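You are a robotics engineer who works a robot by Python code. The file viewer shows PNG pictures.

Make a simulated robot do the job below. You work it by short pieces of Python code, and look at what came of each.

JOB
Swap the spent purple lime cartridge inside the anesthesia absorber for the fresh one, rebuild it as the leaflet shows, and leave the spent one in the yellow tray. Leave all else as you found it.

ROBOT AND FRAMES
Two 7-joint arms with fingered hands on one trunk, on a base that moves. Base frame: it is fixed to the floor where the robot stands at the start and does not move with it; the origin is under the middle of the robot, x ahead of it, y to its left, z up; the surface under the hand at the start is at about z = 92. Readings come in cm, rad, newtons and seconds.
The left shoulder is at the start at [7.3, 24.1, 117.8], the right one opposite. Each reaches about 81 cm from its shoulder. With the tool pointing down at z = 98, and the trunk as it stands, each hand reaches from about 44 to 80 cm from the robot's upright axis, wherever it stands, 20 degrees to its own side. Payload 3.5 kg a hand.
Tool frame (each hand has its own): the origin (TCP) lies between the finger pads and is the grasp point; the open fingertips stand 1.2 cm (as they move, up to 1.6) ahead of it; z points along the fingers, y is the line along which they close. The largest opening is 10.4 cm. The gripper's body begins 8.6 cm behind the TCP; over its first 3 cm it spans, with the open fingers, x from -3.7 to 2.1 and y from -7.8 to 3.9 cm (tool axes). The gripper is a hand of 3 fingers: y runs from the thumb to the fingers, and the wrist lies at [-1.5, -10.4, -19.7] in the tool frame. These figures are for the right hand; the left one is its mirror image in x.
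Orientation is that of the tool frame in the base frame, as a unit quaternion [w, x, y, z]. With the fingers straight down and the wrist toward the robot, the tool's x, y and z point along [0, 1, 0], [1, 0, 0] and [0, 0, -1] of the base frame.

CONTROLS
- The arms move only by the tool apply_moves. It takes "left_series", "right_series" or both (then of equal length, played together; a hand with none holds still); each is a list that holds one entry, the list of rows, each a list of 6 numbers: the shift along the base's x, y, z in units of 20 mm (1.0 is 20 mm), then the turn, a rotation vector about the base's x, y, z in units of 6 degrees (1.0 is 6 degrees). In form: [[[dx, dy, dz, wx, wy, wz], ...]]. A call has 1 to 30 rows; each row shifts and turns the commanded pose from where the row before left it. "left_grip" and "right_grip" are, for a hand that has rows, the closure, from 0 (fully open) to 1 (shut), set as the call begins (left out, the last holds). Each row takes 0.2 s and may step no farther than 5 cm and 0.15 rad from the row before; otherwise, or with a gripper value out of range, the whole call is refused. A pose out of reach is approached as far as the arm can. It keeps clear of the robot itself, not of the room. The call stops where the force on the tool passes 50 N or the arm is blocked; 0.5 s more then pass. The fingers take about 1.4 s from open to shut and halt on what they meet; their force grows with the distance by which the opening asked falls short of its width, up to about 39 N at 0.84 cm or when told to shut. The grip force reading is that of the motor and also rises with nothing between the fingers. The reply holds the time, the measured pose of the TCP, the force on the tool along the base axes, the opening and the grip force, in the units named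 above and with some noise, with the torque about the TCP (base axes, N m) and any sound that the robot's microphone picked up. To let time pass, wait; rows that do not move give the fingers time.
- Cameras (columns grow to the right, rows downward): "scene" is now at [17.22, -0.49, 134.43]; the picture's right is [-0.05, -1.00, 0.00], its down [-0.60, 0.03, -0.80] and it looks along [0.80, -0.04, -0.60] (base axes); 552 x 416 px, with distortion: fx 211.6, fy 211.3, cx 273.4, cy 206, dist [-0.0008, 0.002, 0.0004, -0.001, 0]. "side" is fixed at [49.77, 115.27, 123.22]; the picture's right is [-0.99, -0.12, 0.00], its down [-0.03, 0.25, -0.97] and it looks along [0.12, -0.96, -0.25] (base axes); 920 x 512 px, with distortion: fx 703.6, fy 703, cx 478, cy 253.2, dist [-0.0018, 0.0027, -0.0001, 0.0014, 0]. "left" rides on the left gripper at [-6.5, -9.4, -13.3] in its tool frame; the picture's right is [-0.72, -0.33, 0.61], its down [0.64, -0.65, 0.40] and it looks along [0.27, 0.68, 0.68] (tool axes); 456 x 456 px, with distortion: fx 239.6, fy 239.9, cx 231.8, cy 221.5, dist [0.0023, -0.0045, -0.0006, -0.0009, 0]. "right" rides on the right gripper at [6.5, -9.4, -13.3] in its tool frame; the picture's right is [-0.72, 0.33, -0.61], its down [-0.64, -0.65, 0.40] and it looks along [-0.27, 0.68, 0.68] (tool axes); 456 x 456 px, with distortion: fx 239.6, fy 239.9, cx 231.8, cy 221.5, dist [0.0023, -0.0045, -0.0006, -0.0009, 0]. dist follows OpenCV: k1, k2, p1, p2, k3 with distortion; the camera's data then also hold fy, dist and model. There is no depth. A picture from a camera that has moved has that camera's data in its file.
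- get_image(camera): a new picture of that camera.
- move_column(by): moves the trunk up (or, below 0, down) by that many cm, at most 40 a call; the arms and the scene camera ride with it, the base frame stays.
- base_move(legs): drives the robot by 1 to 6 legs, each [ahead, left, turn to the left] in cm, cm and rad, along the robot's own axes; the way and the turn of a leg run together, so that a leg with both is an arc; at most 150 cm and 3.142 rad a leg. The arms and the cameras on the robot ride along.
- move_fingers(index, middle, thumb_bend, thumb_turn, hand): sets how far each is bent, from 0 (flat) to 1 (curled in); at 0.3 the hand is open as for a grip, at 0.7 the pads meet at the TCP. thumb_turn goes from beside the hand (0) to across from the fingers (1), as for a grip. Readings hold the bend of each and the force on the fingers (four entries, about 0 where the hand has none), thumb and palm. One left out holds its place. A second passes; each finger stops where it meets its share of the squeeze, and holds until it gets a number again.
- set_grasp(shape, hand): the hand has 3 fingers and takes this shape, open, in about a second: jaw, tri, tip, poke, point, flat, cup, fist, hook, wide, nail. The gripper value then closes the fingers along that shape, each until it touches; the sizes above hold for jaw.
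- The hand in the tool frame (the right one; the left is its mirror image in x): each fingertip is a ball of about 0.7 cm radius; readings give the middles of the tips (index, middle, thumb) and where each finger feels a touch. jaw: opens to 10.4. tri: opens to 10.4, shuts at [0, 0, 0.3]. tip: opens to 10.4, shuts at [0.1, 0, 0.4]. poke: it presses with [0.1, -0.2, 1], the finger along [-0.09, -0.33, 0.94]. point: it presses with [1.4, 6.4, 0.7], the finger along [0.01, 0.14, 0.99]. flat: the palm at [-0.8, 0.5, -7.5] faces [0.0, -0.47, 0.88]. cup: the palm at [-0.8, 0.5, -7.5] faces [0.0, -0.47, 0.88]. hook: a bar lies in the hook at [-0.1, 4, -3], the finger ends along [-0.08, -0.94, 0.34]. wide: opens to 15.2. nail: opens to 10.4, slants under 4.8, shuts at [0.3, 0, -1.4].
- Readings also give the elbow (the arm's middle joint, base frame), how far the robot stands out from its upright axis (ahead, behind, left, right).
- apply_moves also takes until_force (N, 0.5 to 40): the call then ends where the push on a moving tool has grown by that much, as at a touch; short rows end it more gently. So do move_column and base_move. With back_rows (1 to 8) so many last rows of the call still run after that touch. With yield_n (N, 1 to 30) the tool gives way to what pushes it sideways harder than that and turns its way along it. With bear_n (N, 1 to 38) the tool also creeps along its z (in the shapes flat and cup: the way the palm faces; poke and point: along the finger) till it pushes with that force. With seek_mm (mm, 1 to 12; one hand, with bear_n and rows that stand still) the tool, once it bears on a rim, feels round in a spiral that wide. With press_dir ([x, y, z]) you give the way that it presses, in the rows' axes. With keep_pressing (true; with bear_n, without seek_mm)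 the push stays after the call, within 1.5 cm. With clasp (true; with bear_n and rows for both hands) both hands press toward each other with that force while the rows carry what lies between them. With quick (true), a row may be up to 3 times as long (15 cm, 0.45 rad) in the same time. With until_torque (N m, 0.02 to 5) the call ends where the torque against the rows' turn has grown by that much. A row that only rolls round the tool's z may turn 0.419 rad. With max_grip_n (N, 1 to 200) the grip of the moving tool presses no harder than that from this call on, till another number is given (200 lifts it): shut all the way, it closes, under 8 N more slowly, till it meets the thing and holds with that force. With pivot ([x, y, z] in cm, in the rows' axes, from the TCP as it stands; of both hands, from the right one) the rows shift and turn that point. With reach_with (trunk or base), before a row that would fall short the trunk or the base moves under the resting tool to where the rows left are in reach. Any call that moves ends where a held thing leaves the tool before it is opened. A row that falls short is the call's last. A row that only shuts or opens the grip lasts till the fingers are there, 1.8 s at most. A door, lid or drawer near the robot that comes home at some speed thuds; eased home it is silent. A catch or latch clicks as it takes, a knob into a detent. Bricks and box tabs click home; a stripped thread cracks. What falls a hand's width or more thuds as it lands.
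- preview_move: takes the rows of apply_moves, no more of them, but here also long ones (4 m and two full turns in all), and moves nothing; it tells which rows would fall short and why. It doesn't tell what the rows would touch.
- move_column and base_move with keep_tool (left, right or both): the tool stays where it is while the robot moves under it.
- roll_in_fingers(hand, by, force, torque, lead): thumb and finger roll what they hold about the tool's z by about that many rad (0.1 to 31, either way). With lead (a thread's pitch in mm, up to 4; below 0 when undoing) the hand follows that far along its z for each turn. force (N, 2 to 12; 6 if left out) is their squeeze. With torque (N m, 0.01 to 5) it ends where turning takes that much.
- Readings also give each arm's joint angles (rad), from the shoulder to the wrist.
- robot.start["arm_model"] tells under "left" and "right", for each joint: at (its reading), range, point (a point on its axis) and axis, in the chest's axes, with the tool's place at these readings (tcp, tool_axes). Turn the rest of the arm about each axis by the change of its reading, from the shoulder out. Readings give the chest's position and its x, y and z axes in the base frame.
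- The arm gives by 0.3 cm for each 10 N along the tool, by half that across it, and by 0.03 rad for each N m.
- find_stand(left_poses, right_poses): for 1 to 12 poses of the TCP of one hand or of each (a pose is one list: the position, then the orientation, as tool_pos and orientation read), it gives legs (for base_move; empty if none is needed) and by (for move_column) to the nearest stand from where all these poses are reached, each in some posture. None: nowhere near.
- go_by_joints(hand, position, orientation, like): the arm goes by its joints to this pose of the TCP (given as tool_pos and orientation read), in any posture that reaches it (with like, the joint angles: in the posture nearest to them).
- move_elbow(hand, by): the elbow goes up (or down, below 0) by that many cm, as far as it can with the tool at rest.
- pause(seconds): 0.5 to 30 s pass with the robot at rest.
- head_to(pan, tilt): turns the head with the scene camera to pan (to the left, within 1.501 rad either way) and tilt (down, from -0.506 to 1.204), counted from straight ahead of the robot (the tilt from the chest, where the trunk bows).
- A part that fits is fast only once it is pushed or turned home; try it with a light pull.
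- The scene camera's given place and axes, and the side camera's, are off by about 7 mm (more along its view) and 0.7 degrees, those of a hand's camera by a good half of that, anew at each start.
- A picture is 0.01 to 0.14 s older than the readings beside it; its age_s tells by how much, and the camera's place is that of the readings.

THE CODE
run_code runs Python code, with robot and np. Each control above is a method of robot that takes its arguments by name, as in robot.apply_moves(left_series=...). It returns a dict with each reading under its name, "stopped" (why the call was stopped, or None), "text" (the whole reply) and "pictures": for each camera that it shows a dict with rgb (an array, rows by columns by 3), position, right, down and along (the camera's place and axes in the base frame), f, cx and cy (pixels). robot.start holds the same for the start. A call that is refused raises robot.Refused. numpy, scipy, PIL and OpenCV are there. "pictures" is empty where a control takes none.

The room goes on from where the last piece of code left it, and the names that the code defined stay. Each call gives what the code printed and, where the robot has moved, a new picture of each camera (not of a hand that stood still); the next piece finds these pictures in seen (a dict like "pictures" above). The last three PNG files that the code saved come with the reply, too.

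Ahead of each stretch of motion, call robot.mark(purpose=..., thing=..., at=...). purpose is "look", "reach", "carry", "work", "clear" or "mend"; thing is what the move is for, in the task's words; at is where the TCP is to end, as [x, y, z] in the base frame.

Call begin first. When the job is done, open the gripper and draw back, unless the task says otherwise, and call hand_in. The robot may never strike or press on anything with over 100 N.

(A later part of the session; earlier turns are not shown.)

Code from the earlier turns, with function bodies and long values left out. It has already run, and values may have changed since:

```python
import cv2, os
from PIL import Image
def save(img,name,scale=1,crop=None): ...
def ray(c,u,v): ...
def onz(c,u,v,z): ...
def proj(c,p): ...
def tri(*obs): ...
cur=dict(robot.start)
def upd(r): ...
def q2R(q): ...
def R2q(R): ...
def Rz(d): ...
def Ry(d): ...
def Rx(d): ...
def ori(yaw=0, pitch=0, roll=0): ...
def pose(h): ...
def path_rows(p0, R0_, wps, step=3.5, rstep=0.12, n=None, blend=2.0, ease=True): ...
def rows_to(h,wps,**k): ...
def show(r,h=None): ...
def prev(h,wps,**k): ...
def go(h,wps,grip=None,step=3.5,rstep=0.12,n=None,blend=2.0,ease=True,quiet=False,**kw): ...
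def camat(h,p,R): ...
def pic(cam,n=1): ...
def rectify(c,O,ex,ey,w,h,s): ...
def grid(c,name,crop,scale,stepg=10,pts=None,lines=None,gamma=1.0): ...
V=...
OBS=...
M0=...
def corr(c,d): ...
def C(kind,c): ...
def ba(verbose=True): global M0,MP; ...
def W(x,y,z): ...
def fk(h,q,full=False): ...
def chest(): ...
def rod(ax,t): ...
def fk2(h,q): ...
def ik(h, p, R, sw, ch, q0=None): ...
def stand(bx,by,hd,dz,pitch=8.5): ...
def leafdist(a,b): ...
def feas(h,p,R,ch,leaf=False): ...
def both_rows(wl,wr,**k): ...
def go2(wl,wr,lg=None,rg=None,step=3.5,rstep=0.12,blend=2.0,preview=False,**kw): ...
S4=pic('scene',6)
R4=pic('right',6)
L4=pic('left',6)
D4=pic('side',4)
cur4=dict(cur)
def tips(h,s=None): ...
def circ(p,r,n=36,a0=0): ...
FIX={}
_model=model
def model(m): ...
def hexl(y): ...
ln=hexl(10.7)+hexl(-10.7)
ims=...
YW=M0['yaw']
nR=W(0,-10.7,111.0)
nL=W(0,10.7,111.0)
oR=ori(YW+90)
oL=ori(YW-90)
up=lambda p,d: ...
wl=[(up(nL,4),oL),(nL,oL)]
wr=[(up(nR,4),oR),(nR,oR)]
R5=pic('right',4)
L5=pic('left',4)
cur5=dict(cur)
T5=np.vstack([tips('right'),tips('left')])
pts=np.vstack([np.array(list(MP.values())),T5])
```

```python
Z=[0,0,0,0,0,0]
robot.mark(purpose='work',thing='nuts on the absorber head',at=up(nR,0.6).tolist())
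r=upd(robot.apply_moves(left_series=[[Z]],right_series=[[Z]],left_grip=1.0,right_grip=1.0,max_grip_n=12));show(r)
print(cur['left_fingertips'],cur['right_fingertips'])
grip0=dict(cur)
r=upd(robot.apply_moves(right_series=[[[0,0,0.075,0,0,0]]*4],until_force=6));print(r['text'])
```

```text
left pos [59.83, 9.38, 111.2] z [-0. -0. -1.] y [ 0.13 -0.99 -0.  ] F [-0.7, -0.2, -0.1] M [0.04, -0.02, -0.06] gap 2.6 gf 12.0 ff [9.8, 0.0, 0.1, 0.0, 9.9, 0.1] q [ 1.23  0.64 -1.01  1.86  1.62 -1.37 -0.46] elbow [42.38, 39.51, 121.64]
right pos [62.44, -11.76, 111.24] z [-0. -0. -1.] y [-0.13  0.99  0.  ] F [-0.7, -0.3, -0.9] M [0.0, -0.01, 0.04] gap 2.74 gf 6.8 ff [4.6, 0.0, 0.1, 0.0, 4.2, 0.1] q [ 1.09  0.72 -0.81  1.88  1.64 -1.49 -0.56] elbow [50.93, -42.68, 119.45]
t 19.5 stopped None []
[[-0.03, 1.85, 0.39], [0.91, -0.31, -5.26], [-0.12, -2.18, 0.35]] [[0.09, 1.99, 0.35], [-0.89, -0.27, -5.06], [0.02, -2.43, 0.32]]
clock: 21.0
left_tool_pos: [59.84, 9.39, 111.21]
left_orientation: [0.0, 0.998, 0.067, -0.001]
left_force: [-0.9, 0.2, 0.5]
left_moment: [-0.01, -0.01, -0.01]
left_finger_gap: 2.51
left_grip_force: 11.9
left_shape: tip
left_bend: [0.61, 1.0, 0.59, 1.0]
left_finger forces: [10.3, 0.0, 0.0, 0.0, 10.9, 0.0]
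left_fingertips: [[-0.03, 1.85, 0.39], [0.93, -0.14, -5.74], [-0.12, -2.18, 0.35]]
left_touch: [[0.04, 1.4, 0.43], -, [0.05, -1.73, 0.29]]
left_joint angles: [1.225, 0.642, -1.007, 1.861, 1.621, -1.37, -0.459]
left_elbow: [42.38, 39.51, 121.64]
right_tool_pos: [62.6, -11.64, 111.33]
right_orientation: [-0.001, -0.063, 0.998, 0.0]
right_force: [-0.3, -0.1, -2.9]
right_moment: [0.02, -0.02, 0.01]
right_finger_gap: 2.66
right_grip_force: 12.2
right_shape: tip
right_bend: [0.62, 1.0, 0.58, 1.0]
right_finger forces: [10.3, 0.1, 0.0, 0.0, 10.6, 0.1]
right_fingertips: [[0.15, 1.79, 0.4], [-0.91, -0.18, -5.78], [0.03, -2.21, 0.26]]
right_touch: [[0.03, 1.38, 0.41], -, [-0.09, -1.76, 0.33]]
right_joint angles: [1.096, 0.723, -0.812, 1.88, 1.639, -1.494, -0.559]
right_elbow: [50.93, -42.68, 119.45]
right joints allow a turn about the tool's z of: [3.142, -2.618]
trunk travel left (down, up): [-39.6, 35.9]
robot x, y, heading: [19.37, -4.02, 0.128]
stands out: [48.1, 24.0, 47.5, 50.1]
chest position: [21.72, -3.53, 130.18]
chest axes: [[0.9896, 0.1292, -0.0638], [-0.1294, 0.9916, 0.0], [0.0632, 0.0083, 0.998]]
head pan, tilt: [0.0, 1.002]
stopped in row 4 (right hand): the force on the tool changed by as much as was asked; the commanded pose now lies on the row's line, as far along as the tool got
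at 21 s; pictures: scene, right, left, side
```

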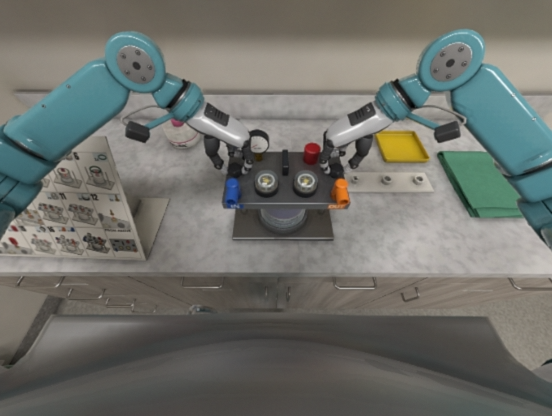

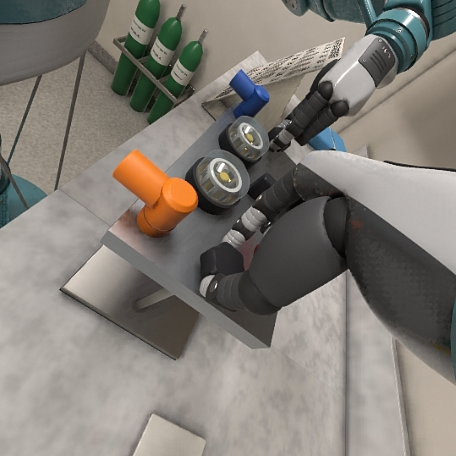

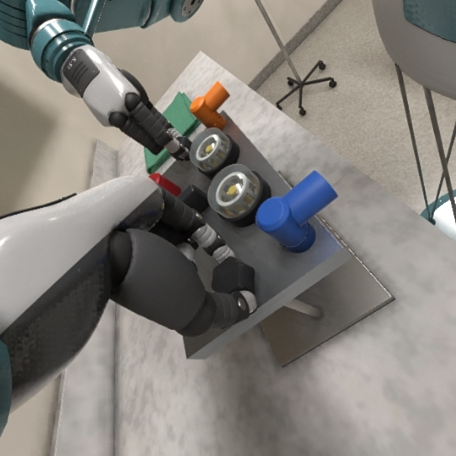

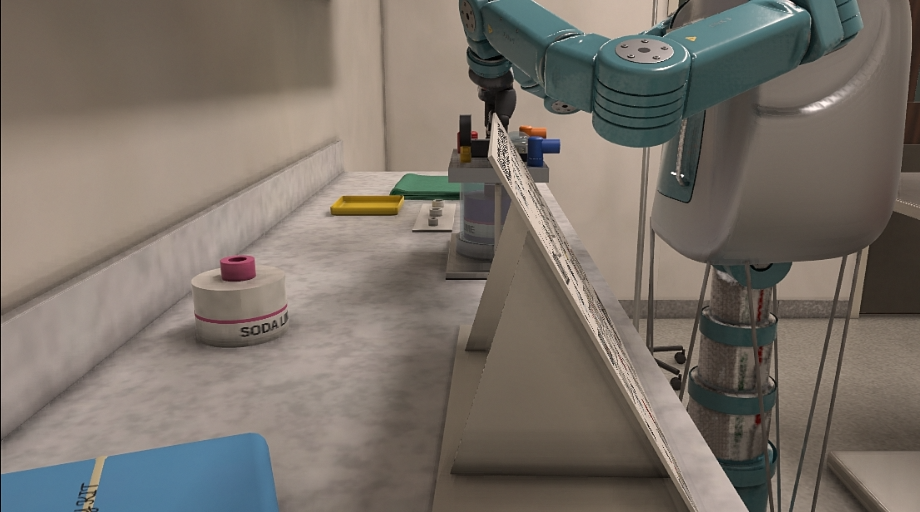

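```python
def tc(h):
    p,R=pose(h);f=np.array(cur[h+'_fingertips']);return R.apply((f[0]+f[2])/2)
def info(r):
    L=r['text'].split('\n');print('\n'.join(l for l in L if ':' not in l[:32] or l.startswith('stopped') or 'sound' in l or 'heard' in l or 'touch' in l))
robot.mark(purpose='work',thing='right nut',at=cur['right_tool_pos'])
r=upd(robot.apply_moves(right_series=[[[0,0,0,0,0,1.0]]*5],right_grip=1.0,max_grip_n=22,until_torque=0.5,pivot=tc('right').tolist()));show(r,'right');info(r);print(cur['right_fingertips'])
```

```text
right pos [62.64, -11.69, 111.33] z [ 0.  0. -1.] y [-0.61  0.79  0.  ] F [2.3, -1.9, -0.7] M [0.01, 0.02, 0.0] gap 2.51 gf 21.6 ff [18.8, 0.0, 0.0, 0.1, 21.2, 0.1] q [ 1.18  0.58 -0.85  1.63  1.8  -1.75 -1.07] elbow [53.06, -38.47, 119.99]
t 22.4 stopped None []
left_touch: [[-0.05, 1.46, 0.34], -, [0.02, -1.68, 0.32]]
right_touch: [[0.57, 1.18, 0.35], -, [-0.17, -1.73, 0.27]]
right joints allow a turn about the tool's z of: [3.665, -2.094]
[[0.8, 1.61, 0.38], [-0.91, -0.18, -5.78], [-0.12, -2.17, 0.36]]
at 22 s; pictures: scene, right, side
```

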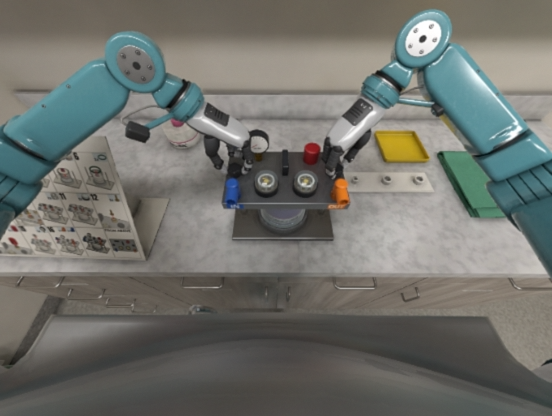

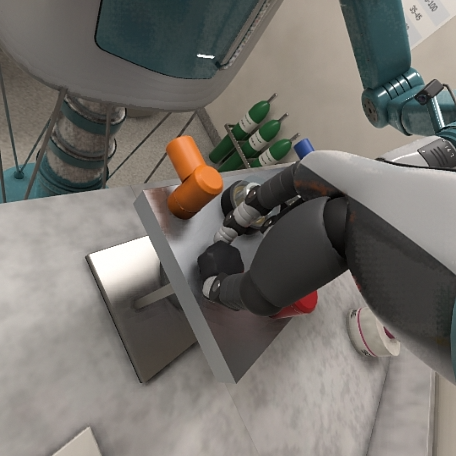

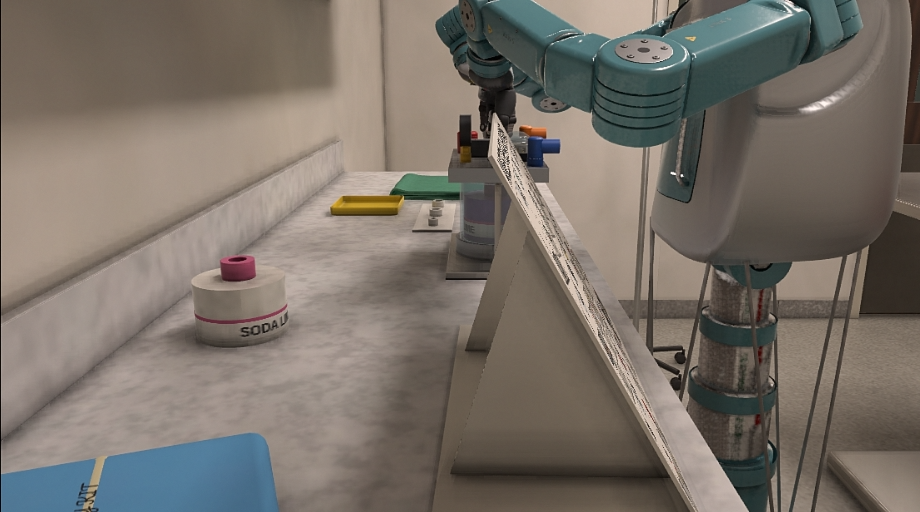

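```python
R6=pic('right',6);S6=pic('scene',6)
def hexa(p,a): return [circ(up(p,2.0),1.63,6,YW+a),circ(up(p,0.8),1.63,6,YW+a)]
def tile(ims,n,name='a.png'):
    while len(ims)%n: ims.append(np.zeros_like(ims[0]))
    Image.fromarray(np.vstack([np.hstack(ims[i:i+n]) for i in range(0,len(ims),n)])).save(name)
    if os.path.exists('t.png'): os.remove('t.png')
pR=W(-0.1,-10.7,M0['hz'])
ims=[grid(C('right',R6),'t.png',(185,225,265,305),6,0,lines=l,gamma=0.45) for l in(None,hexa(pR,0),hexa(pR,15),hexa(pR,30))]
ims+=[grid(C('right',R5),'t.png',(185,225,265,305),6,0,gamma=0.45),grid(C('scene',S6),'t.png',(316,148,356,188),12,0,gamma=0.5)]
tile(ims,3)
```

```text
at 22 s; pictures: a.png
```

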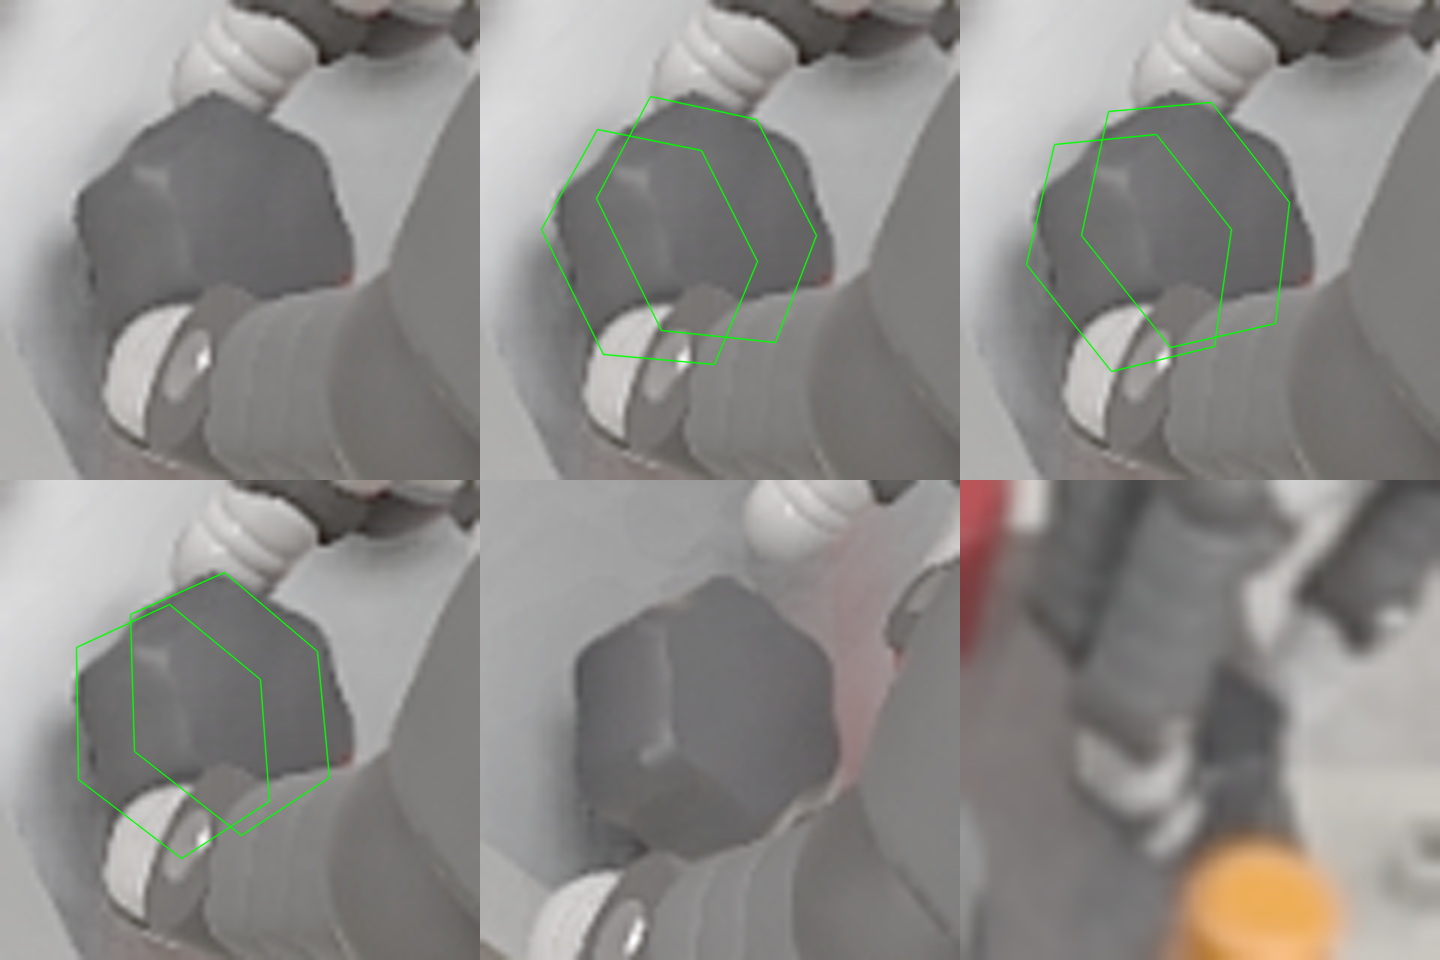

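```python
r=upd(robot.roll_in_fingers(hand='right',by=-3.14,force=6,lead=-2.0));show(r,'right');info(r);print(cur['right_fingertips']);print(r.keys())
R7=pic('right',6);L7=pic('left',6)
ims=[grid(C('right',R7),'t.png',(185,225,265,305),6,0,lines=l,gamma=0.45) for l in(None,hexa(pR,0),hexa(pR,30))]
tile(ims,3)
```

```text
right pos [62.68, -11.65, 111.37] z [-0.  0. -1.] y [-0.6  0.8  0. ] F [0.3, -0.6, -0.1] M [-0.02, -0.02, -0.03] gap 3.4 gf 0.1 ff [0.1, 0.0, 0.1, 0.1, 0.0, 0.1] q [ 1.63  0.72 -1.53  1.62  2.18 -1.37 -1.23] elbow [53.56, -41.6, 129.97]
t 51.5 stopped None []
left_touch: [[-0.07, 1.35, 0.45], -, [0.01, -1.73, 0.32]]
[[0.01, 2.51, 0.33], [-0.89, -0.46, -4.69], [-0.05, -2.57, 0.25]]
dict_keys(['stopped', 'text', 'clock', 'left_tool_pos', 'left_orientation', 'left_force', 'left_mean force', 'left_moment', 'left_finger_gap', 'left_grip_force', 'left_shape', 'left_bend', 'left_finger forces', 'left_fingertips', 'left_touch', 'left_joint angles', 'left_elbow', 'right_tool_pos', 'right_orientation', 'right_force', 'right_mean force', 'right_moment', 'right_finger_gap', 'right_grip_force', 'right_shape', 'right_bend', 'right_finger forces', 'right_fingertips', 'right_joint angles', 'right_elbow', 'trunk travel left (down, up)', 'robot x, y, heading', 'stands out', 'chest position', 'chest axes', 'head pan, tilt', 'fingers rolled', 'strokes', 'pictures'])
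at 52 s; pictures: scene, right, side, a.png
```

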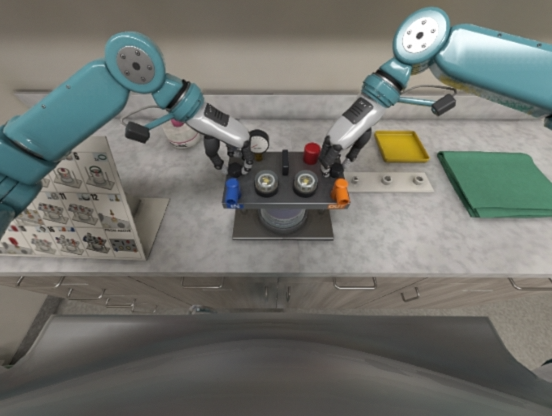

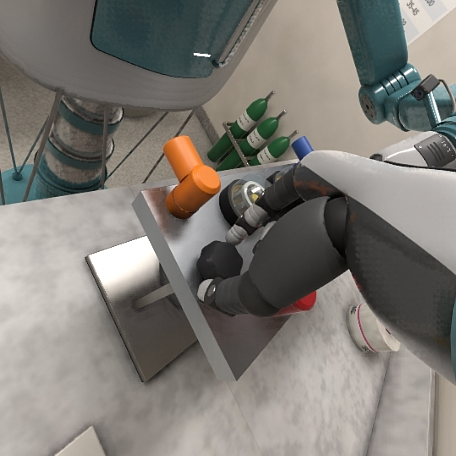

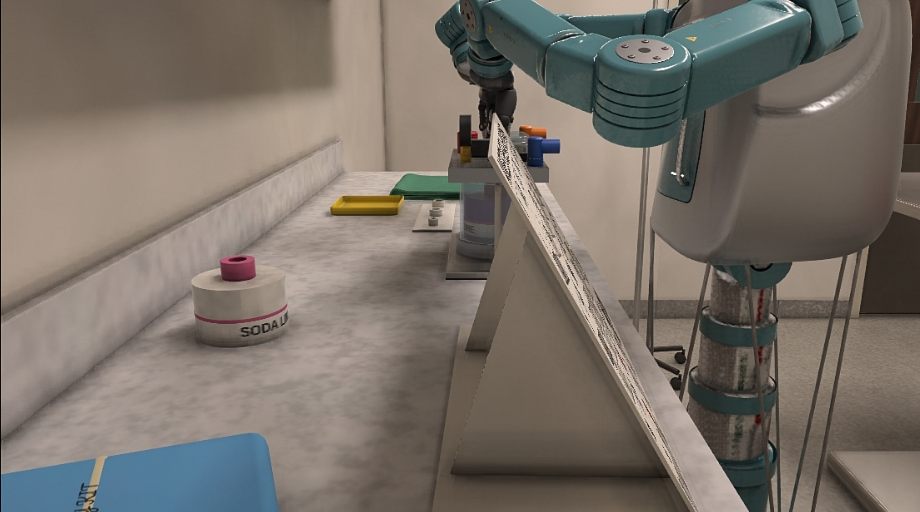

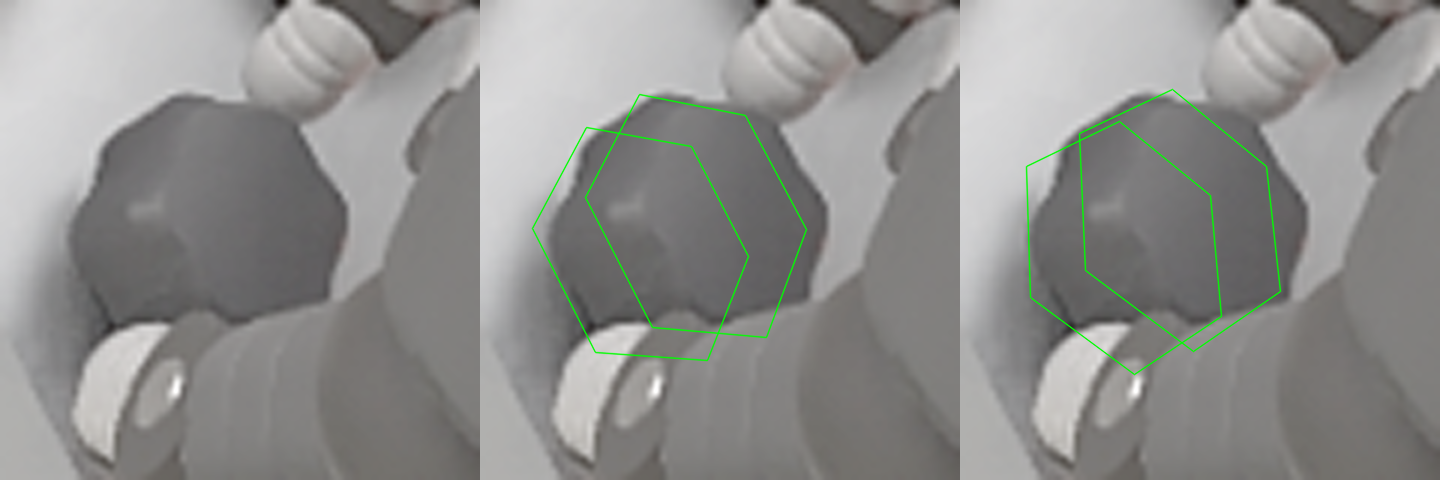

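```python
print(r['text'][-700:]);print(r['fingers rolled'],r['strokes'])
S7=pic('scene',8);D7=pic('side',4)
ims=[grid(C('scene',c),'t.png',(316,148,356,188),12,0,gamma=0.5) for c in(S4,S6,S7)]
ims+=[grid(C('left',c),'t.png',(160,125,208,173),10,0,gamma=0.5) for c in(L5,L7)]+[grid(C('side',D7),'t.png',(470,115,518,163),10,0,gamma=0.5)]
tile(ims,3)
```

```text
-0.38]
right_moment: [-0.02, -0.02, -0.03]
right_finger_gap: 3.4
right_grip_force: 0.1
right_shape: tip
right_bend: [0.55, 0.93, 0.56, 1.0]
right_finger forces: [0.1, 0.0, 0.1, 0.1, 0.0, 0.1]
right_fingertips: [[0.01, 2.51, 0.33], [-0.89, -0.46, -4.69], [-0.05, -2.57, 0.25]]
right_joint angles: [1.632, 0.721, -1.531, 1.625, 2.176, -1.372, -1.227]
right_elbow: [53.56, -41.6, 129.97]
trunk travel left (down, up): [-39.6, 35.9]
robot x, y, heading: [19.37, -4.02, 0.128]
stands out: [54.1, 24.0, 47.6, 48.4]
chest position: [21.71, -3.53, 130.18]
chest axes: [[0.9896, 0.1292, -0.0637], [-0.1294, 0.9916, 0.0], [0.0632, 0.0083, 0.998]]
head pan, tilt: [0.0, 1.002]
fingers rolled: -3.142
strokes: 5
-3.142 5
at 52 s; pictures: a.png
```

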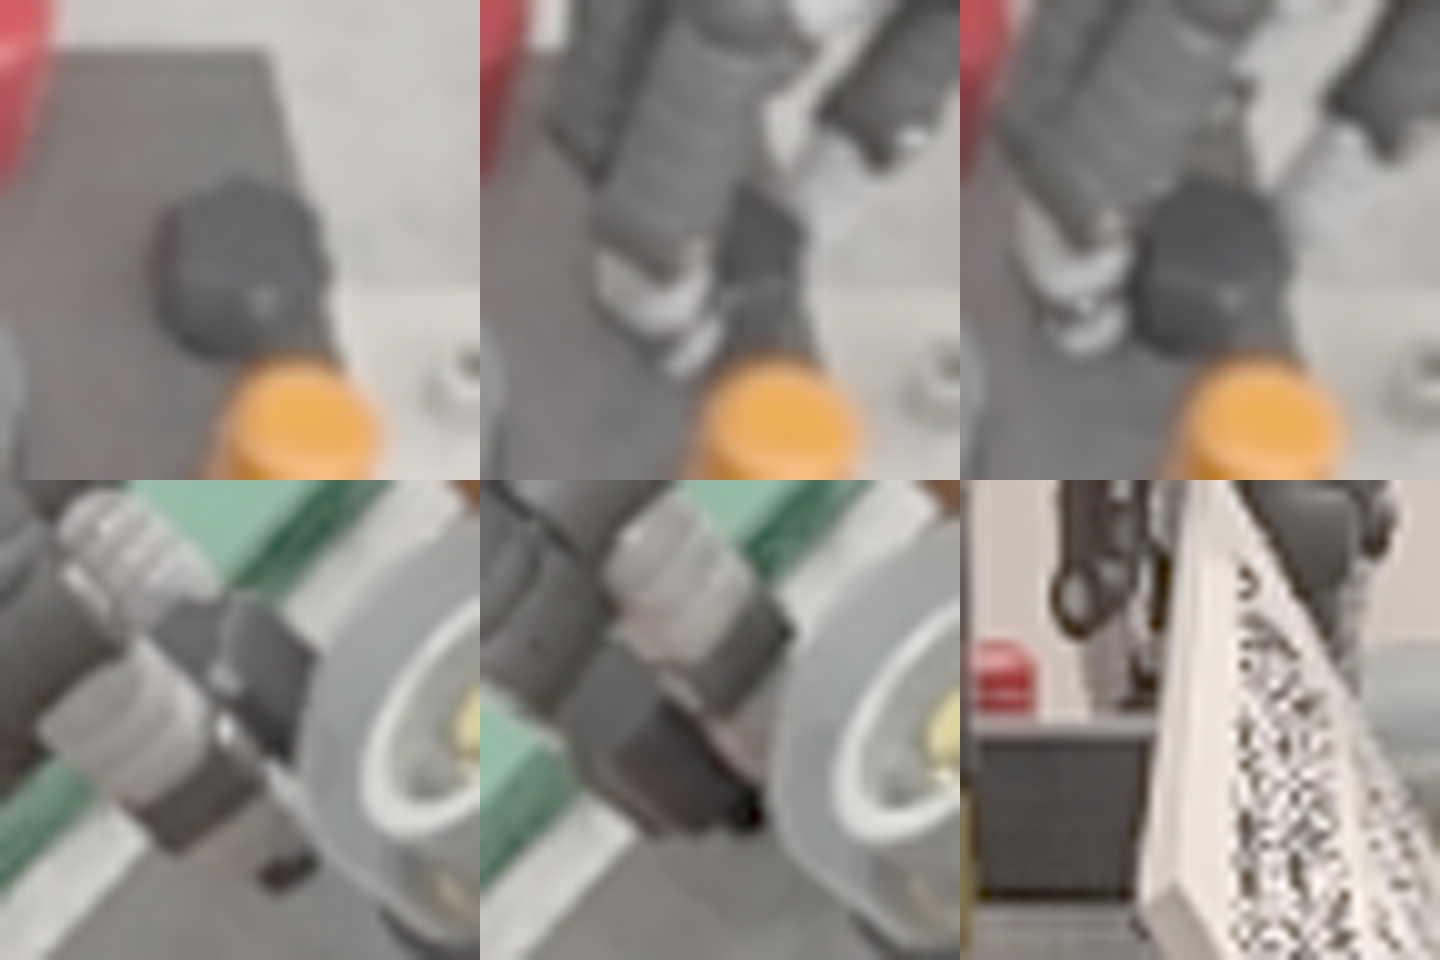

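```python
from scipy.ndimage import map_coordinates,gaussian_filter1d
def edge_obs(c,A,B,n=25,w=3.5,s0=0.05,s1=0.95):
    # strongest edge near the projected segment
    g=c['rgb'].astype(float);out=[]
    for s in np.linspace(s0,s1,n):
        p=A+(B-A)*s;u=proj(c,p);d=proj(c,p+(B-A)*0.01)-u;d/=np.linalg.norm(d);nn=np.array([-d[1],d[0]])
        ts=np.arange(-w-1,w+1.01,0.1);pr=0
        for o in(-1,0,1):
            q=u+o*d+ts[:,None]*nn;pr=pr+np.stack([map_coordinates(g[...,k],[q[:,1],q[:,0]],order=1) for k in range(3)],1)/3
        gr=np.linalg.norm(gaussian_filter1d(pr,5,axis=0,order=1),axis=1)*10;i=10+gr[10:-10].argmax()
        out.append((p,u+ts[i]*nn,nn,gr[i],ts[i]))
    return out
grid(C('right',R7),'a.png',(70,120,330,400),4,pts=np.array(list(MP.values())),gamma=0.55)
ims=[]
for c in(R4,R5,R6,R7):
    ex=Rz(YW).apply([0,-1,0]);ey=Rz(YW).apply([-1,0,0])
    a=rectify(C('right',c),W(3,-7.7,M0['hz']+2.3),ex,ey,6,6,80);a=(255*(a/255.)**0.45).astype(np.uint8).copy()
    cv2.circle(a,(240,240),int(1.65*80),(0,255,0),1);cv2.drawMarker(a,(240,240),(0,255,0));ims.append(a)
tile(ims,2,'b.png')
```

```text
at 52 s; pictures: a.png, b.png
```

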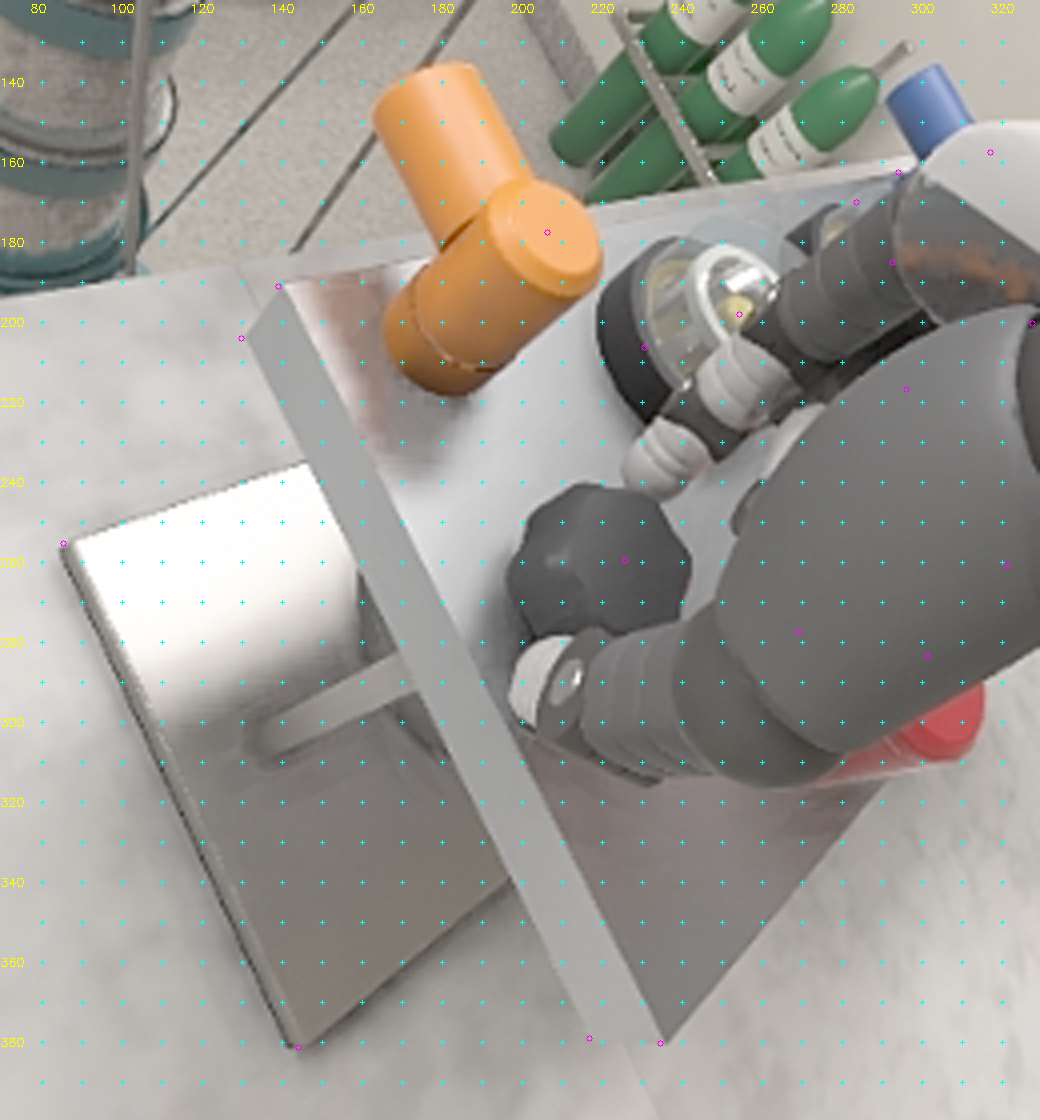

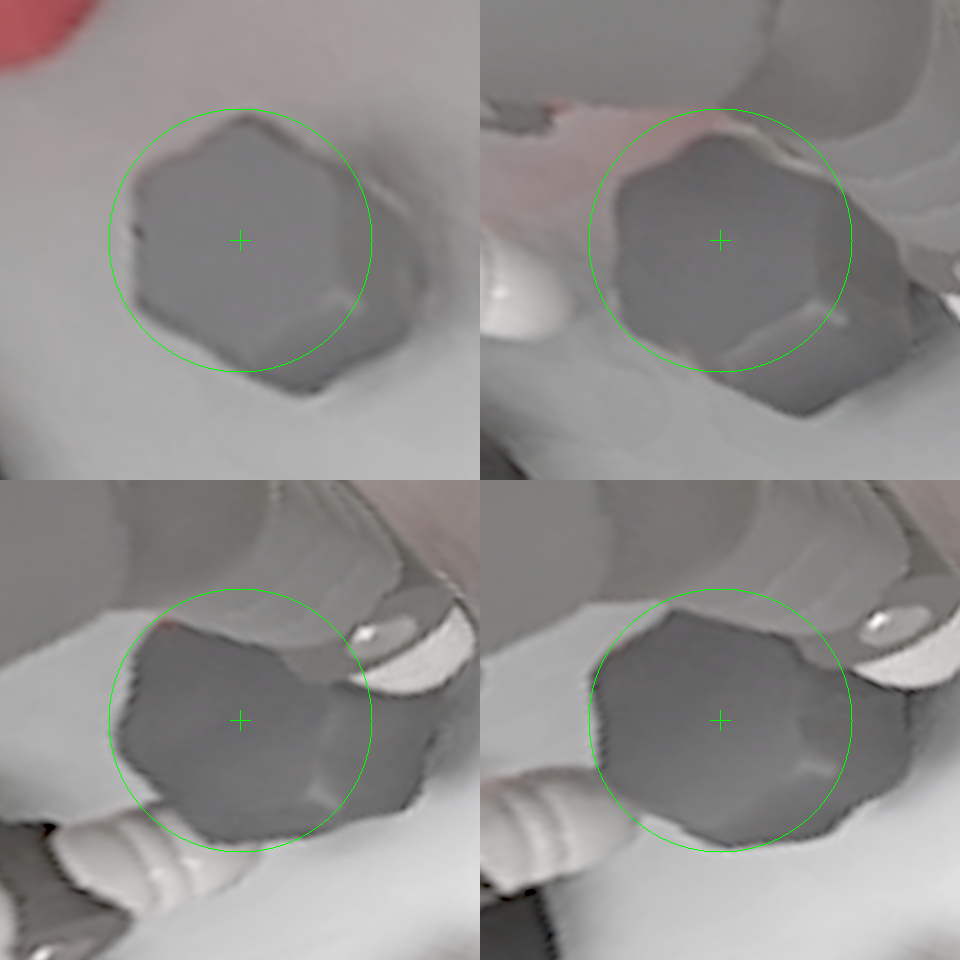

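```python
res=[]
for nm,c in(('R5',R5),('R6',R6),('R7',R7)):
    cc=C('right',c);ex=Rz(YW).apply([0,-1,0]);ey=Rz(YW).apply([-1,0,0])
    a=rectify(cc,W(9,-5,M0['hz']),ex,ey,10,18,50);a=(255*(a/255.)**0.5).astype(np.uint8).copy()
    cv2.rectangle(a,(0,int((9-M0['ha'])*50)),(int((M0['hb']-5)*50),int((9+M0['ha'])*50)),(0,255,0),1);res.append(a)
tile(res,3)
```

```text
at 52 s; pictures: a.png
```

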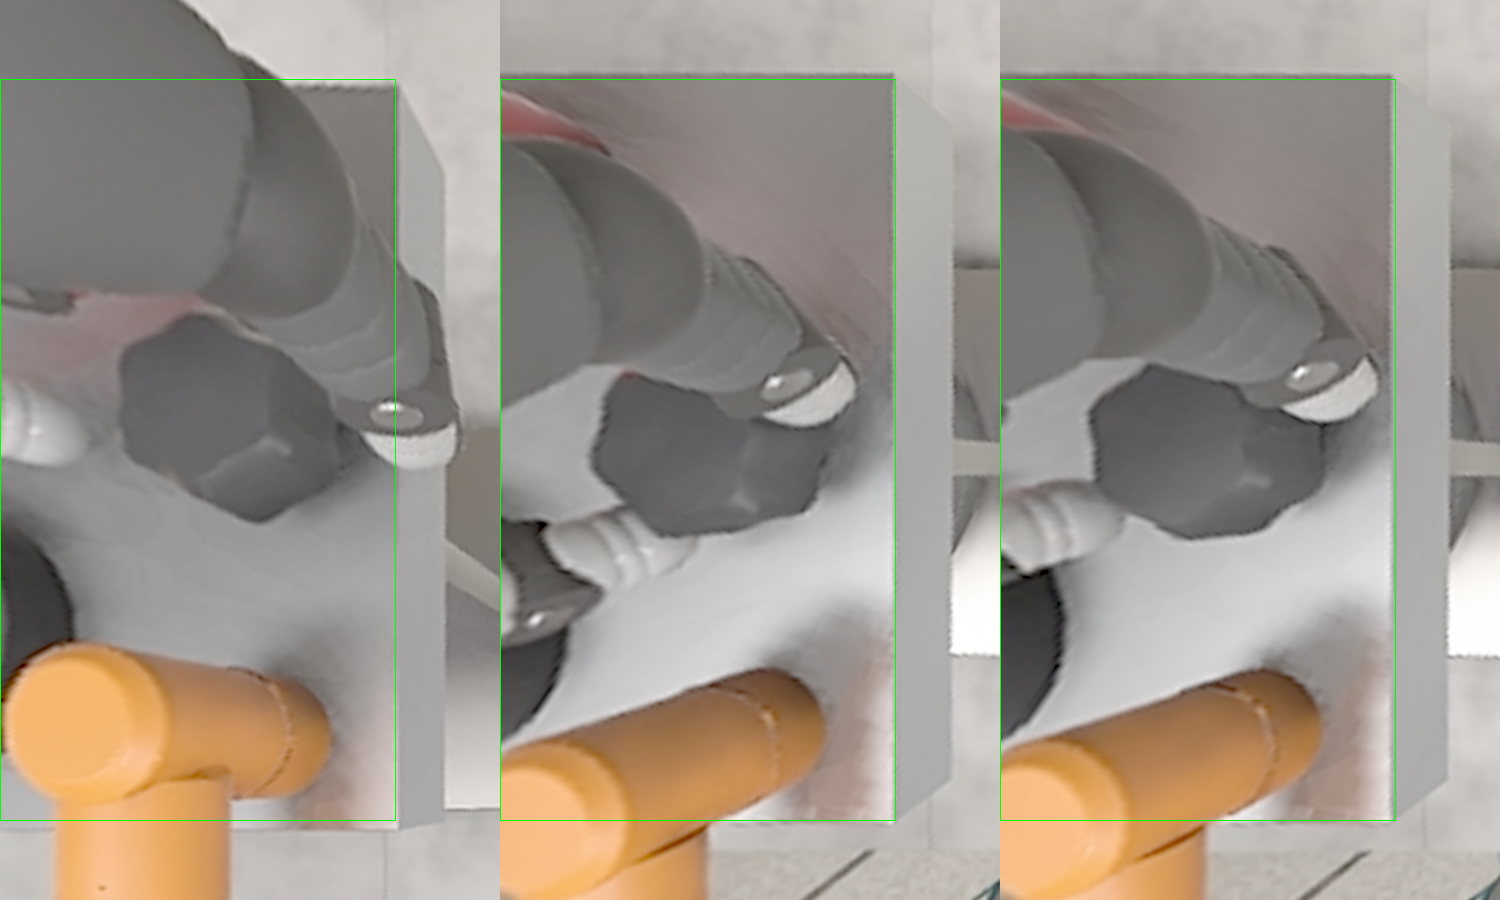

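```python
import datetime
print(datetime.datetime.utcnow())
r=upd(robot.roll_in_fingers(hand='right',by=-6.28,force=6,lead=-1.25));show(r,'right');info(r);print(cur['right_fingertips'],r['fingers rolled'],r['strokes'])
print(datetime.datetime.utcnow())
R8=pic('right',6);res=[]
for nm,c in(('R6',R6),('R7',R7),('R8',R8)):
    cc=C('right',c)
    a=rectify(cc,W(9,-5,M0['hz']),ex,ey,10,18,50);a=(255*(a/255.)**0.5).astype(np.uint8).copy()
    cv2.rectangle(a,(0,int((9-M0['ha'])*50)),(int((M0['hb']-5)*50),int((9+M0['ha'])*50)),(0,255,0),1);res.append(a)
tile(res,3)
```

```text
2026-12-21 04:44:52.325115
right pos [62.78, -11.74, 111.57] z [-0.    0.01 -1.  ] y [-0.6   0.8   0.01] F [-0.3, -0.2, -0.1] M [0.01, 0.02, -0.04] gap 3.5 gf 0.0 ff [0.0, 0.0, 0.0, 0.0, 0.1, 0.1] q [ 1.67  0.73 -1.6   1.62  2.22 -1.33 -1.27] elbow [53.26, -41.53, 131.22]
t 84.7 stopped None []
left_touch: [[-0.02, 1.45, 0.46], -, [0.0, -1.64, 0.34]]
[[0.0, 2.65, 0.38], [-0.78, -0.42, -4.79], [-0.05, -2.57, 0.25]] -6.283 4
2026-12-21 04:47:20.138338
at 85 s; pictures: scene, side, a.png
```

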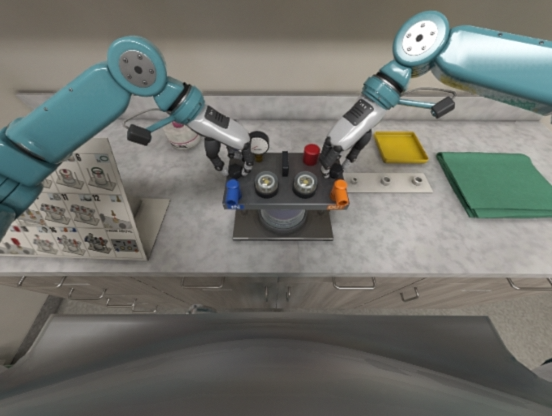

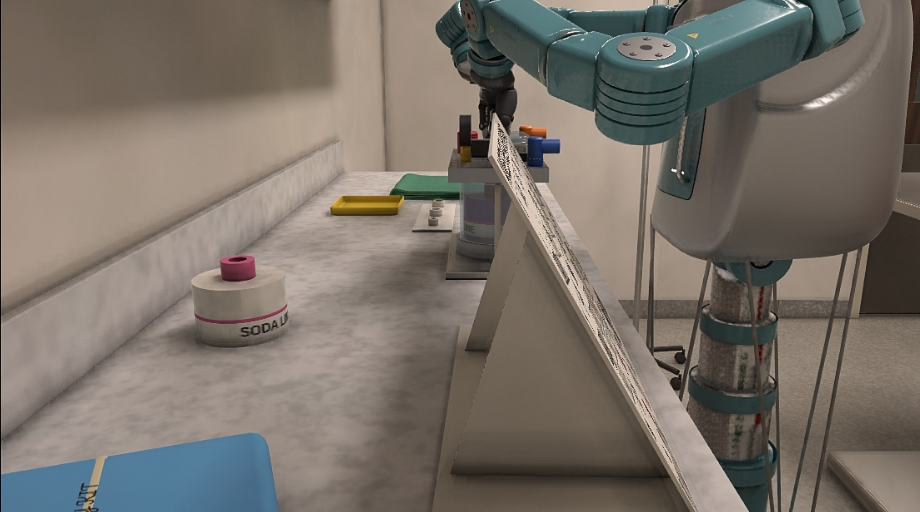

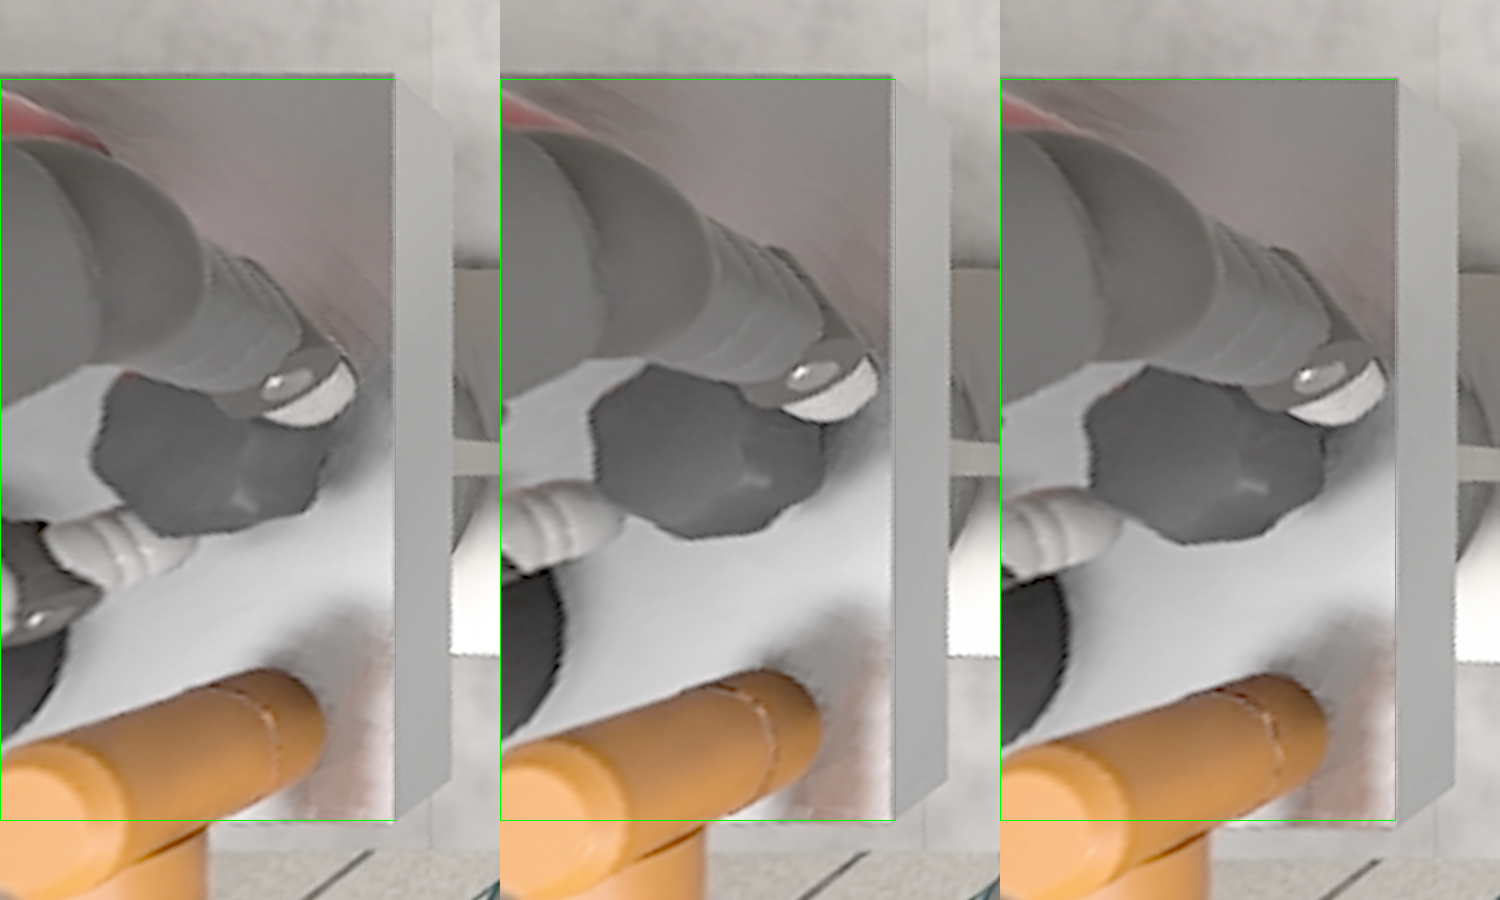

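```python
def toolview(c,s,h,plane='yz',off=0,sc=45):
    p=np.array(s[h+'_tool_pos']);R=q2R(s[h+'_orientation']).as_matrix()
    a,b=(R[:,1],R[:,0]) if plane=='yz' else (R[:,0],R[:,1])
    im=rectify(c,p-10*a-11*R[:,2]+off*b,a,R[:,2],18,13,sc);im=(255*(im/255.)**0.6).astype(np.uint8).copy()
    for i in range(19):
        for j in range(14): cv2.drawMarker(im,(i*sc,j*sc),(255,0,0) if(i==10 or j==11) else (0,255,255),0,5)
    return im
tile([toolview(C('scene',S4),cur4,'left'),toolview(C('scene',S4),cur4,'right'),toolview(C('side',D4),cur4,'left','xz',3),toolview(C('right',R5),cur5,'left','xz',3)],2)
```

```text
at 85 s; pictures: a.png
```

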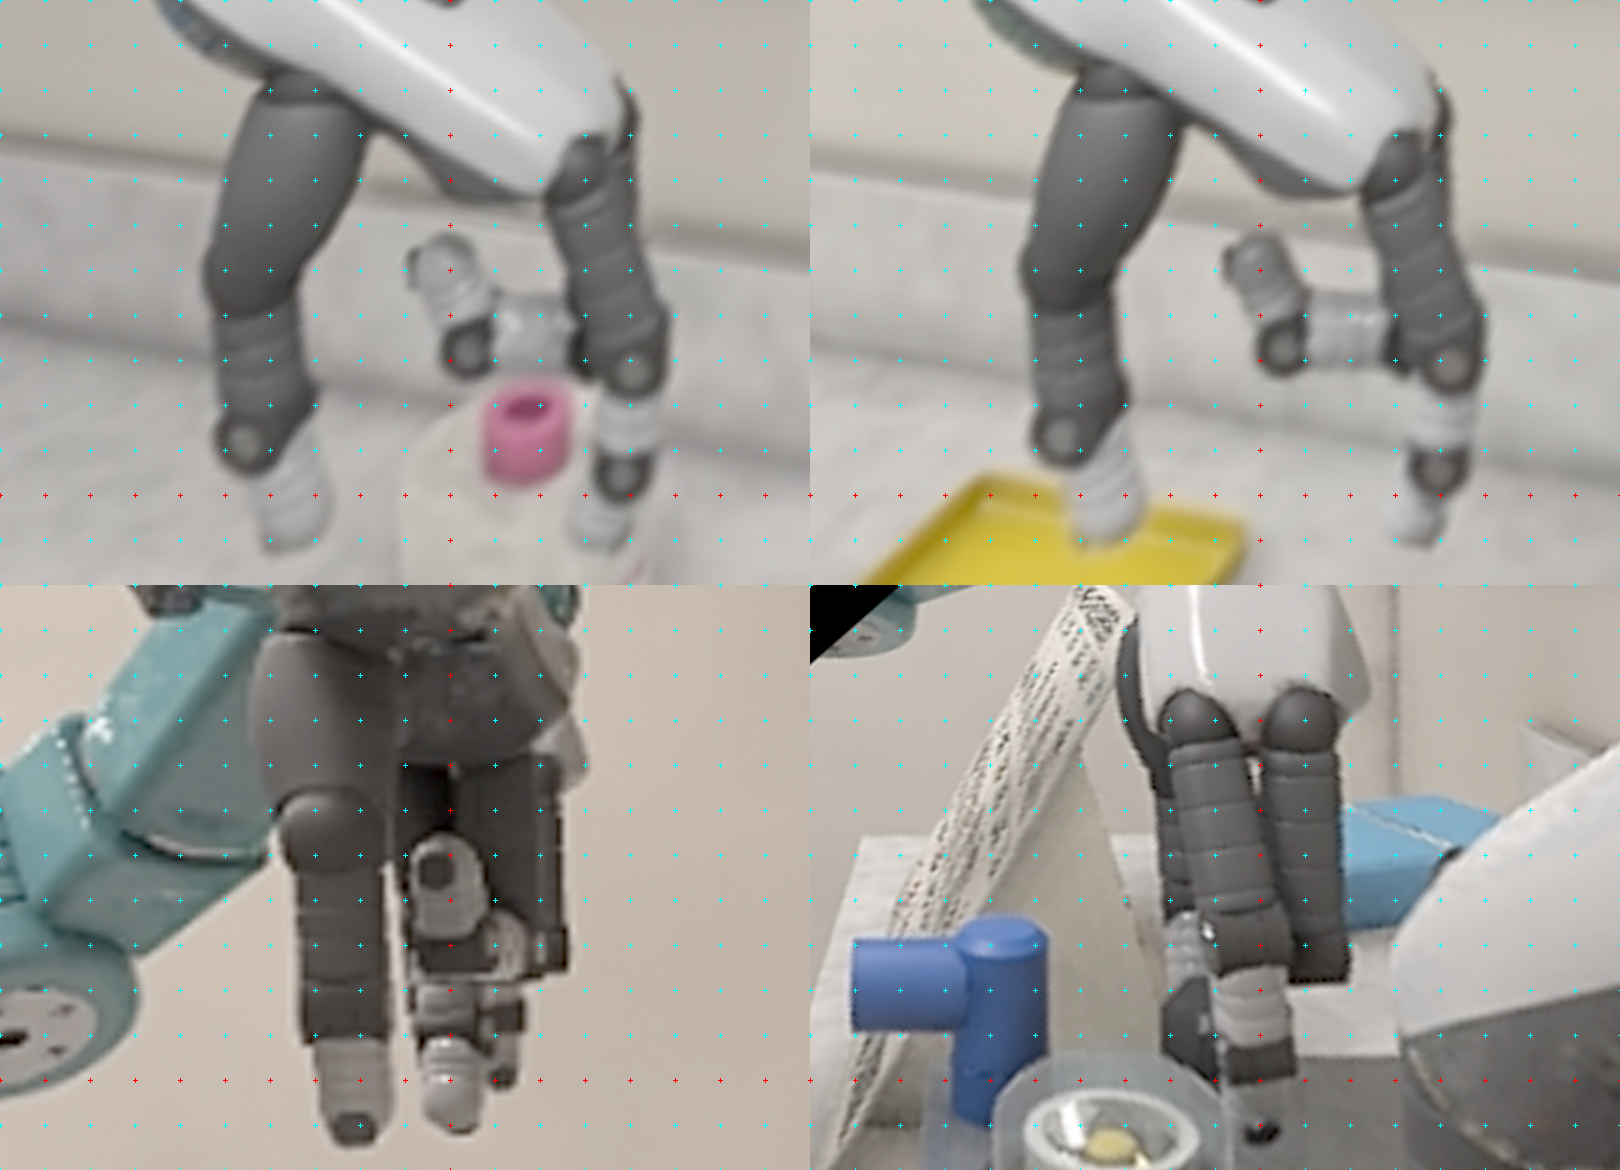

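```python
ch=chest()
aL=np.array([59.88,9.53]);aR=np.array([62.66,-11.70])
for y in(-82.5,-112,-142.5):
    print('L',y,feas('left',list(aL)+[111.2],ori(y),ch,True))
    print('   elbows',[ik('left',list(aL)+[111.2],ori(y),s,ch)[2].round(0).tolist() for s in(-40,-20,0,20)])
for y in(37,67,97,127,157): print('R',y,feas('right',list(aR)+[111.6],ori(y),ch))
print(cur['left_elbow'],cur['right_elbow'])
print(robot.preview_move(left_series=[[[0,0,0,0,0,-2.5]]*4])['text'])
print(robot.preview_move(right_series=[[[0,0,0,0,0,-2.5]]*6])['text'])
```

```text
L -82.5  0.15j6/10  0.43j6/10  0.66j4/11  0.66j4/14  0.55j3/17  0.16j5/18 -0.51j5/18
   elbows [[42.0, 37.0, 117.0], [42.0, 40.0, 123.0], [42.0, 42.0, 131.0], [42.0, 40.0, 138.0]]
L -112 -0.02j6/10  0.24j6/ 9  0.49j6/10  0.70j5/13  0.39j5/17  0.02j5/19 -0.39j5/20
   elbows [[45.0, 34.0, 119.0], [45.0, 37.0, 124.0], [45.0, 38.0, 131.0], [45.0, 37.0, 137.0]]
L -142.5 -0.26j6/11 -0.04j6/10  0.18j6/11  0.37j6/14  0.37j5/18  0.07j5/21 -0.25j5/23
   elbows [[48.0, 29.0, 121.0], [48.0, 32.0, 125.0], [48.0, 33.0, 131.0], [48.0, 32.0, 136.0]]
R 37  0.06j6  0.24j4  0.24j4  0.24j4  0.24j4  0.08j3 -0.18j6
R 67  0.17j6  0.40j4  0.40j4  0.40j4  0.40j4  0.02j3 -0.38j6
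R 97  0.10j6  0.39j6  0.64j4  0.64j4  0.47j3  0.07j3 -0.55j6
R 127 -0.09j6  0.17j6  0.42j6  0.65j6  0.38j5  0.03j5 -0.70j6
R 157 -0.33j6 -0.10j6  0.13j6  0.33j6  0.38j5  0.10j5 -0.80j6
[41.96, 39.65, 121.27] [53.26, -41.53, 131.22]
every row is in reach
left fingertips at the last pose, as now bent (base frame): [[58.2, 8.4, 110.7], [60.4, 8.8, 117.0], [61.3, 10.9, 110.8]]
every row is in reach
right fingertips at the last pose, as now bent (base frame): [[64.7, -10.2, 111.2], [62.8, -12.7, 116.4], [60.6, -13.3, 111.2]]
at 85 s; pictures: scene, side
```

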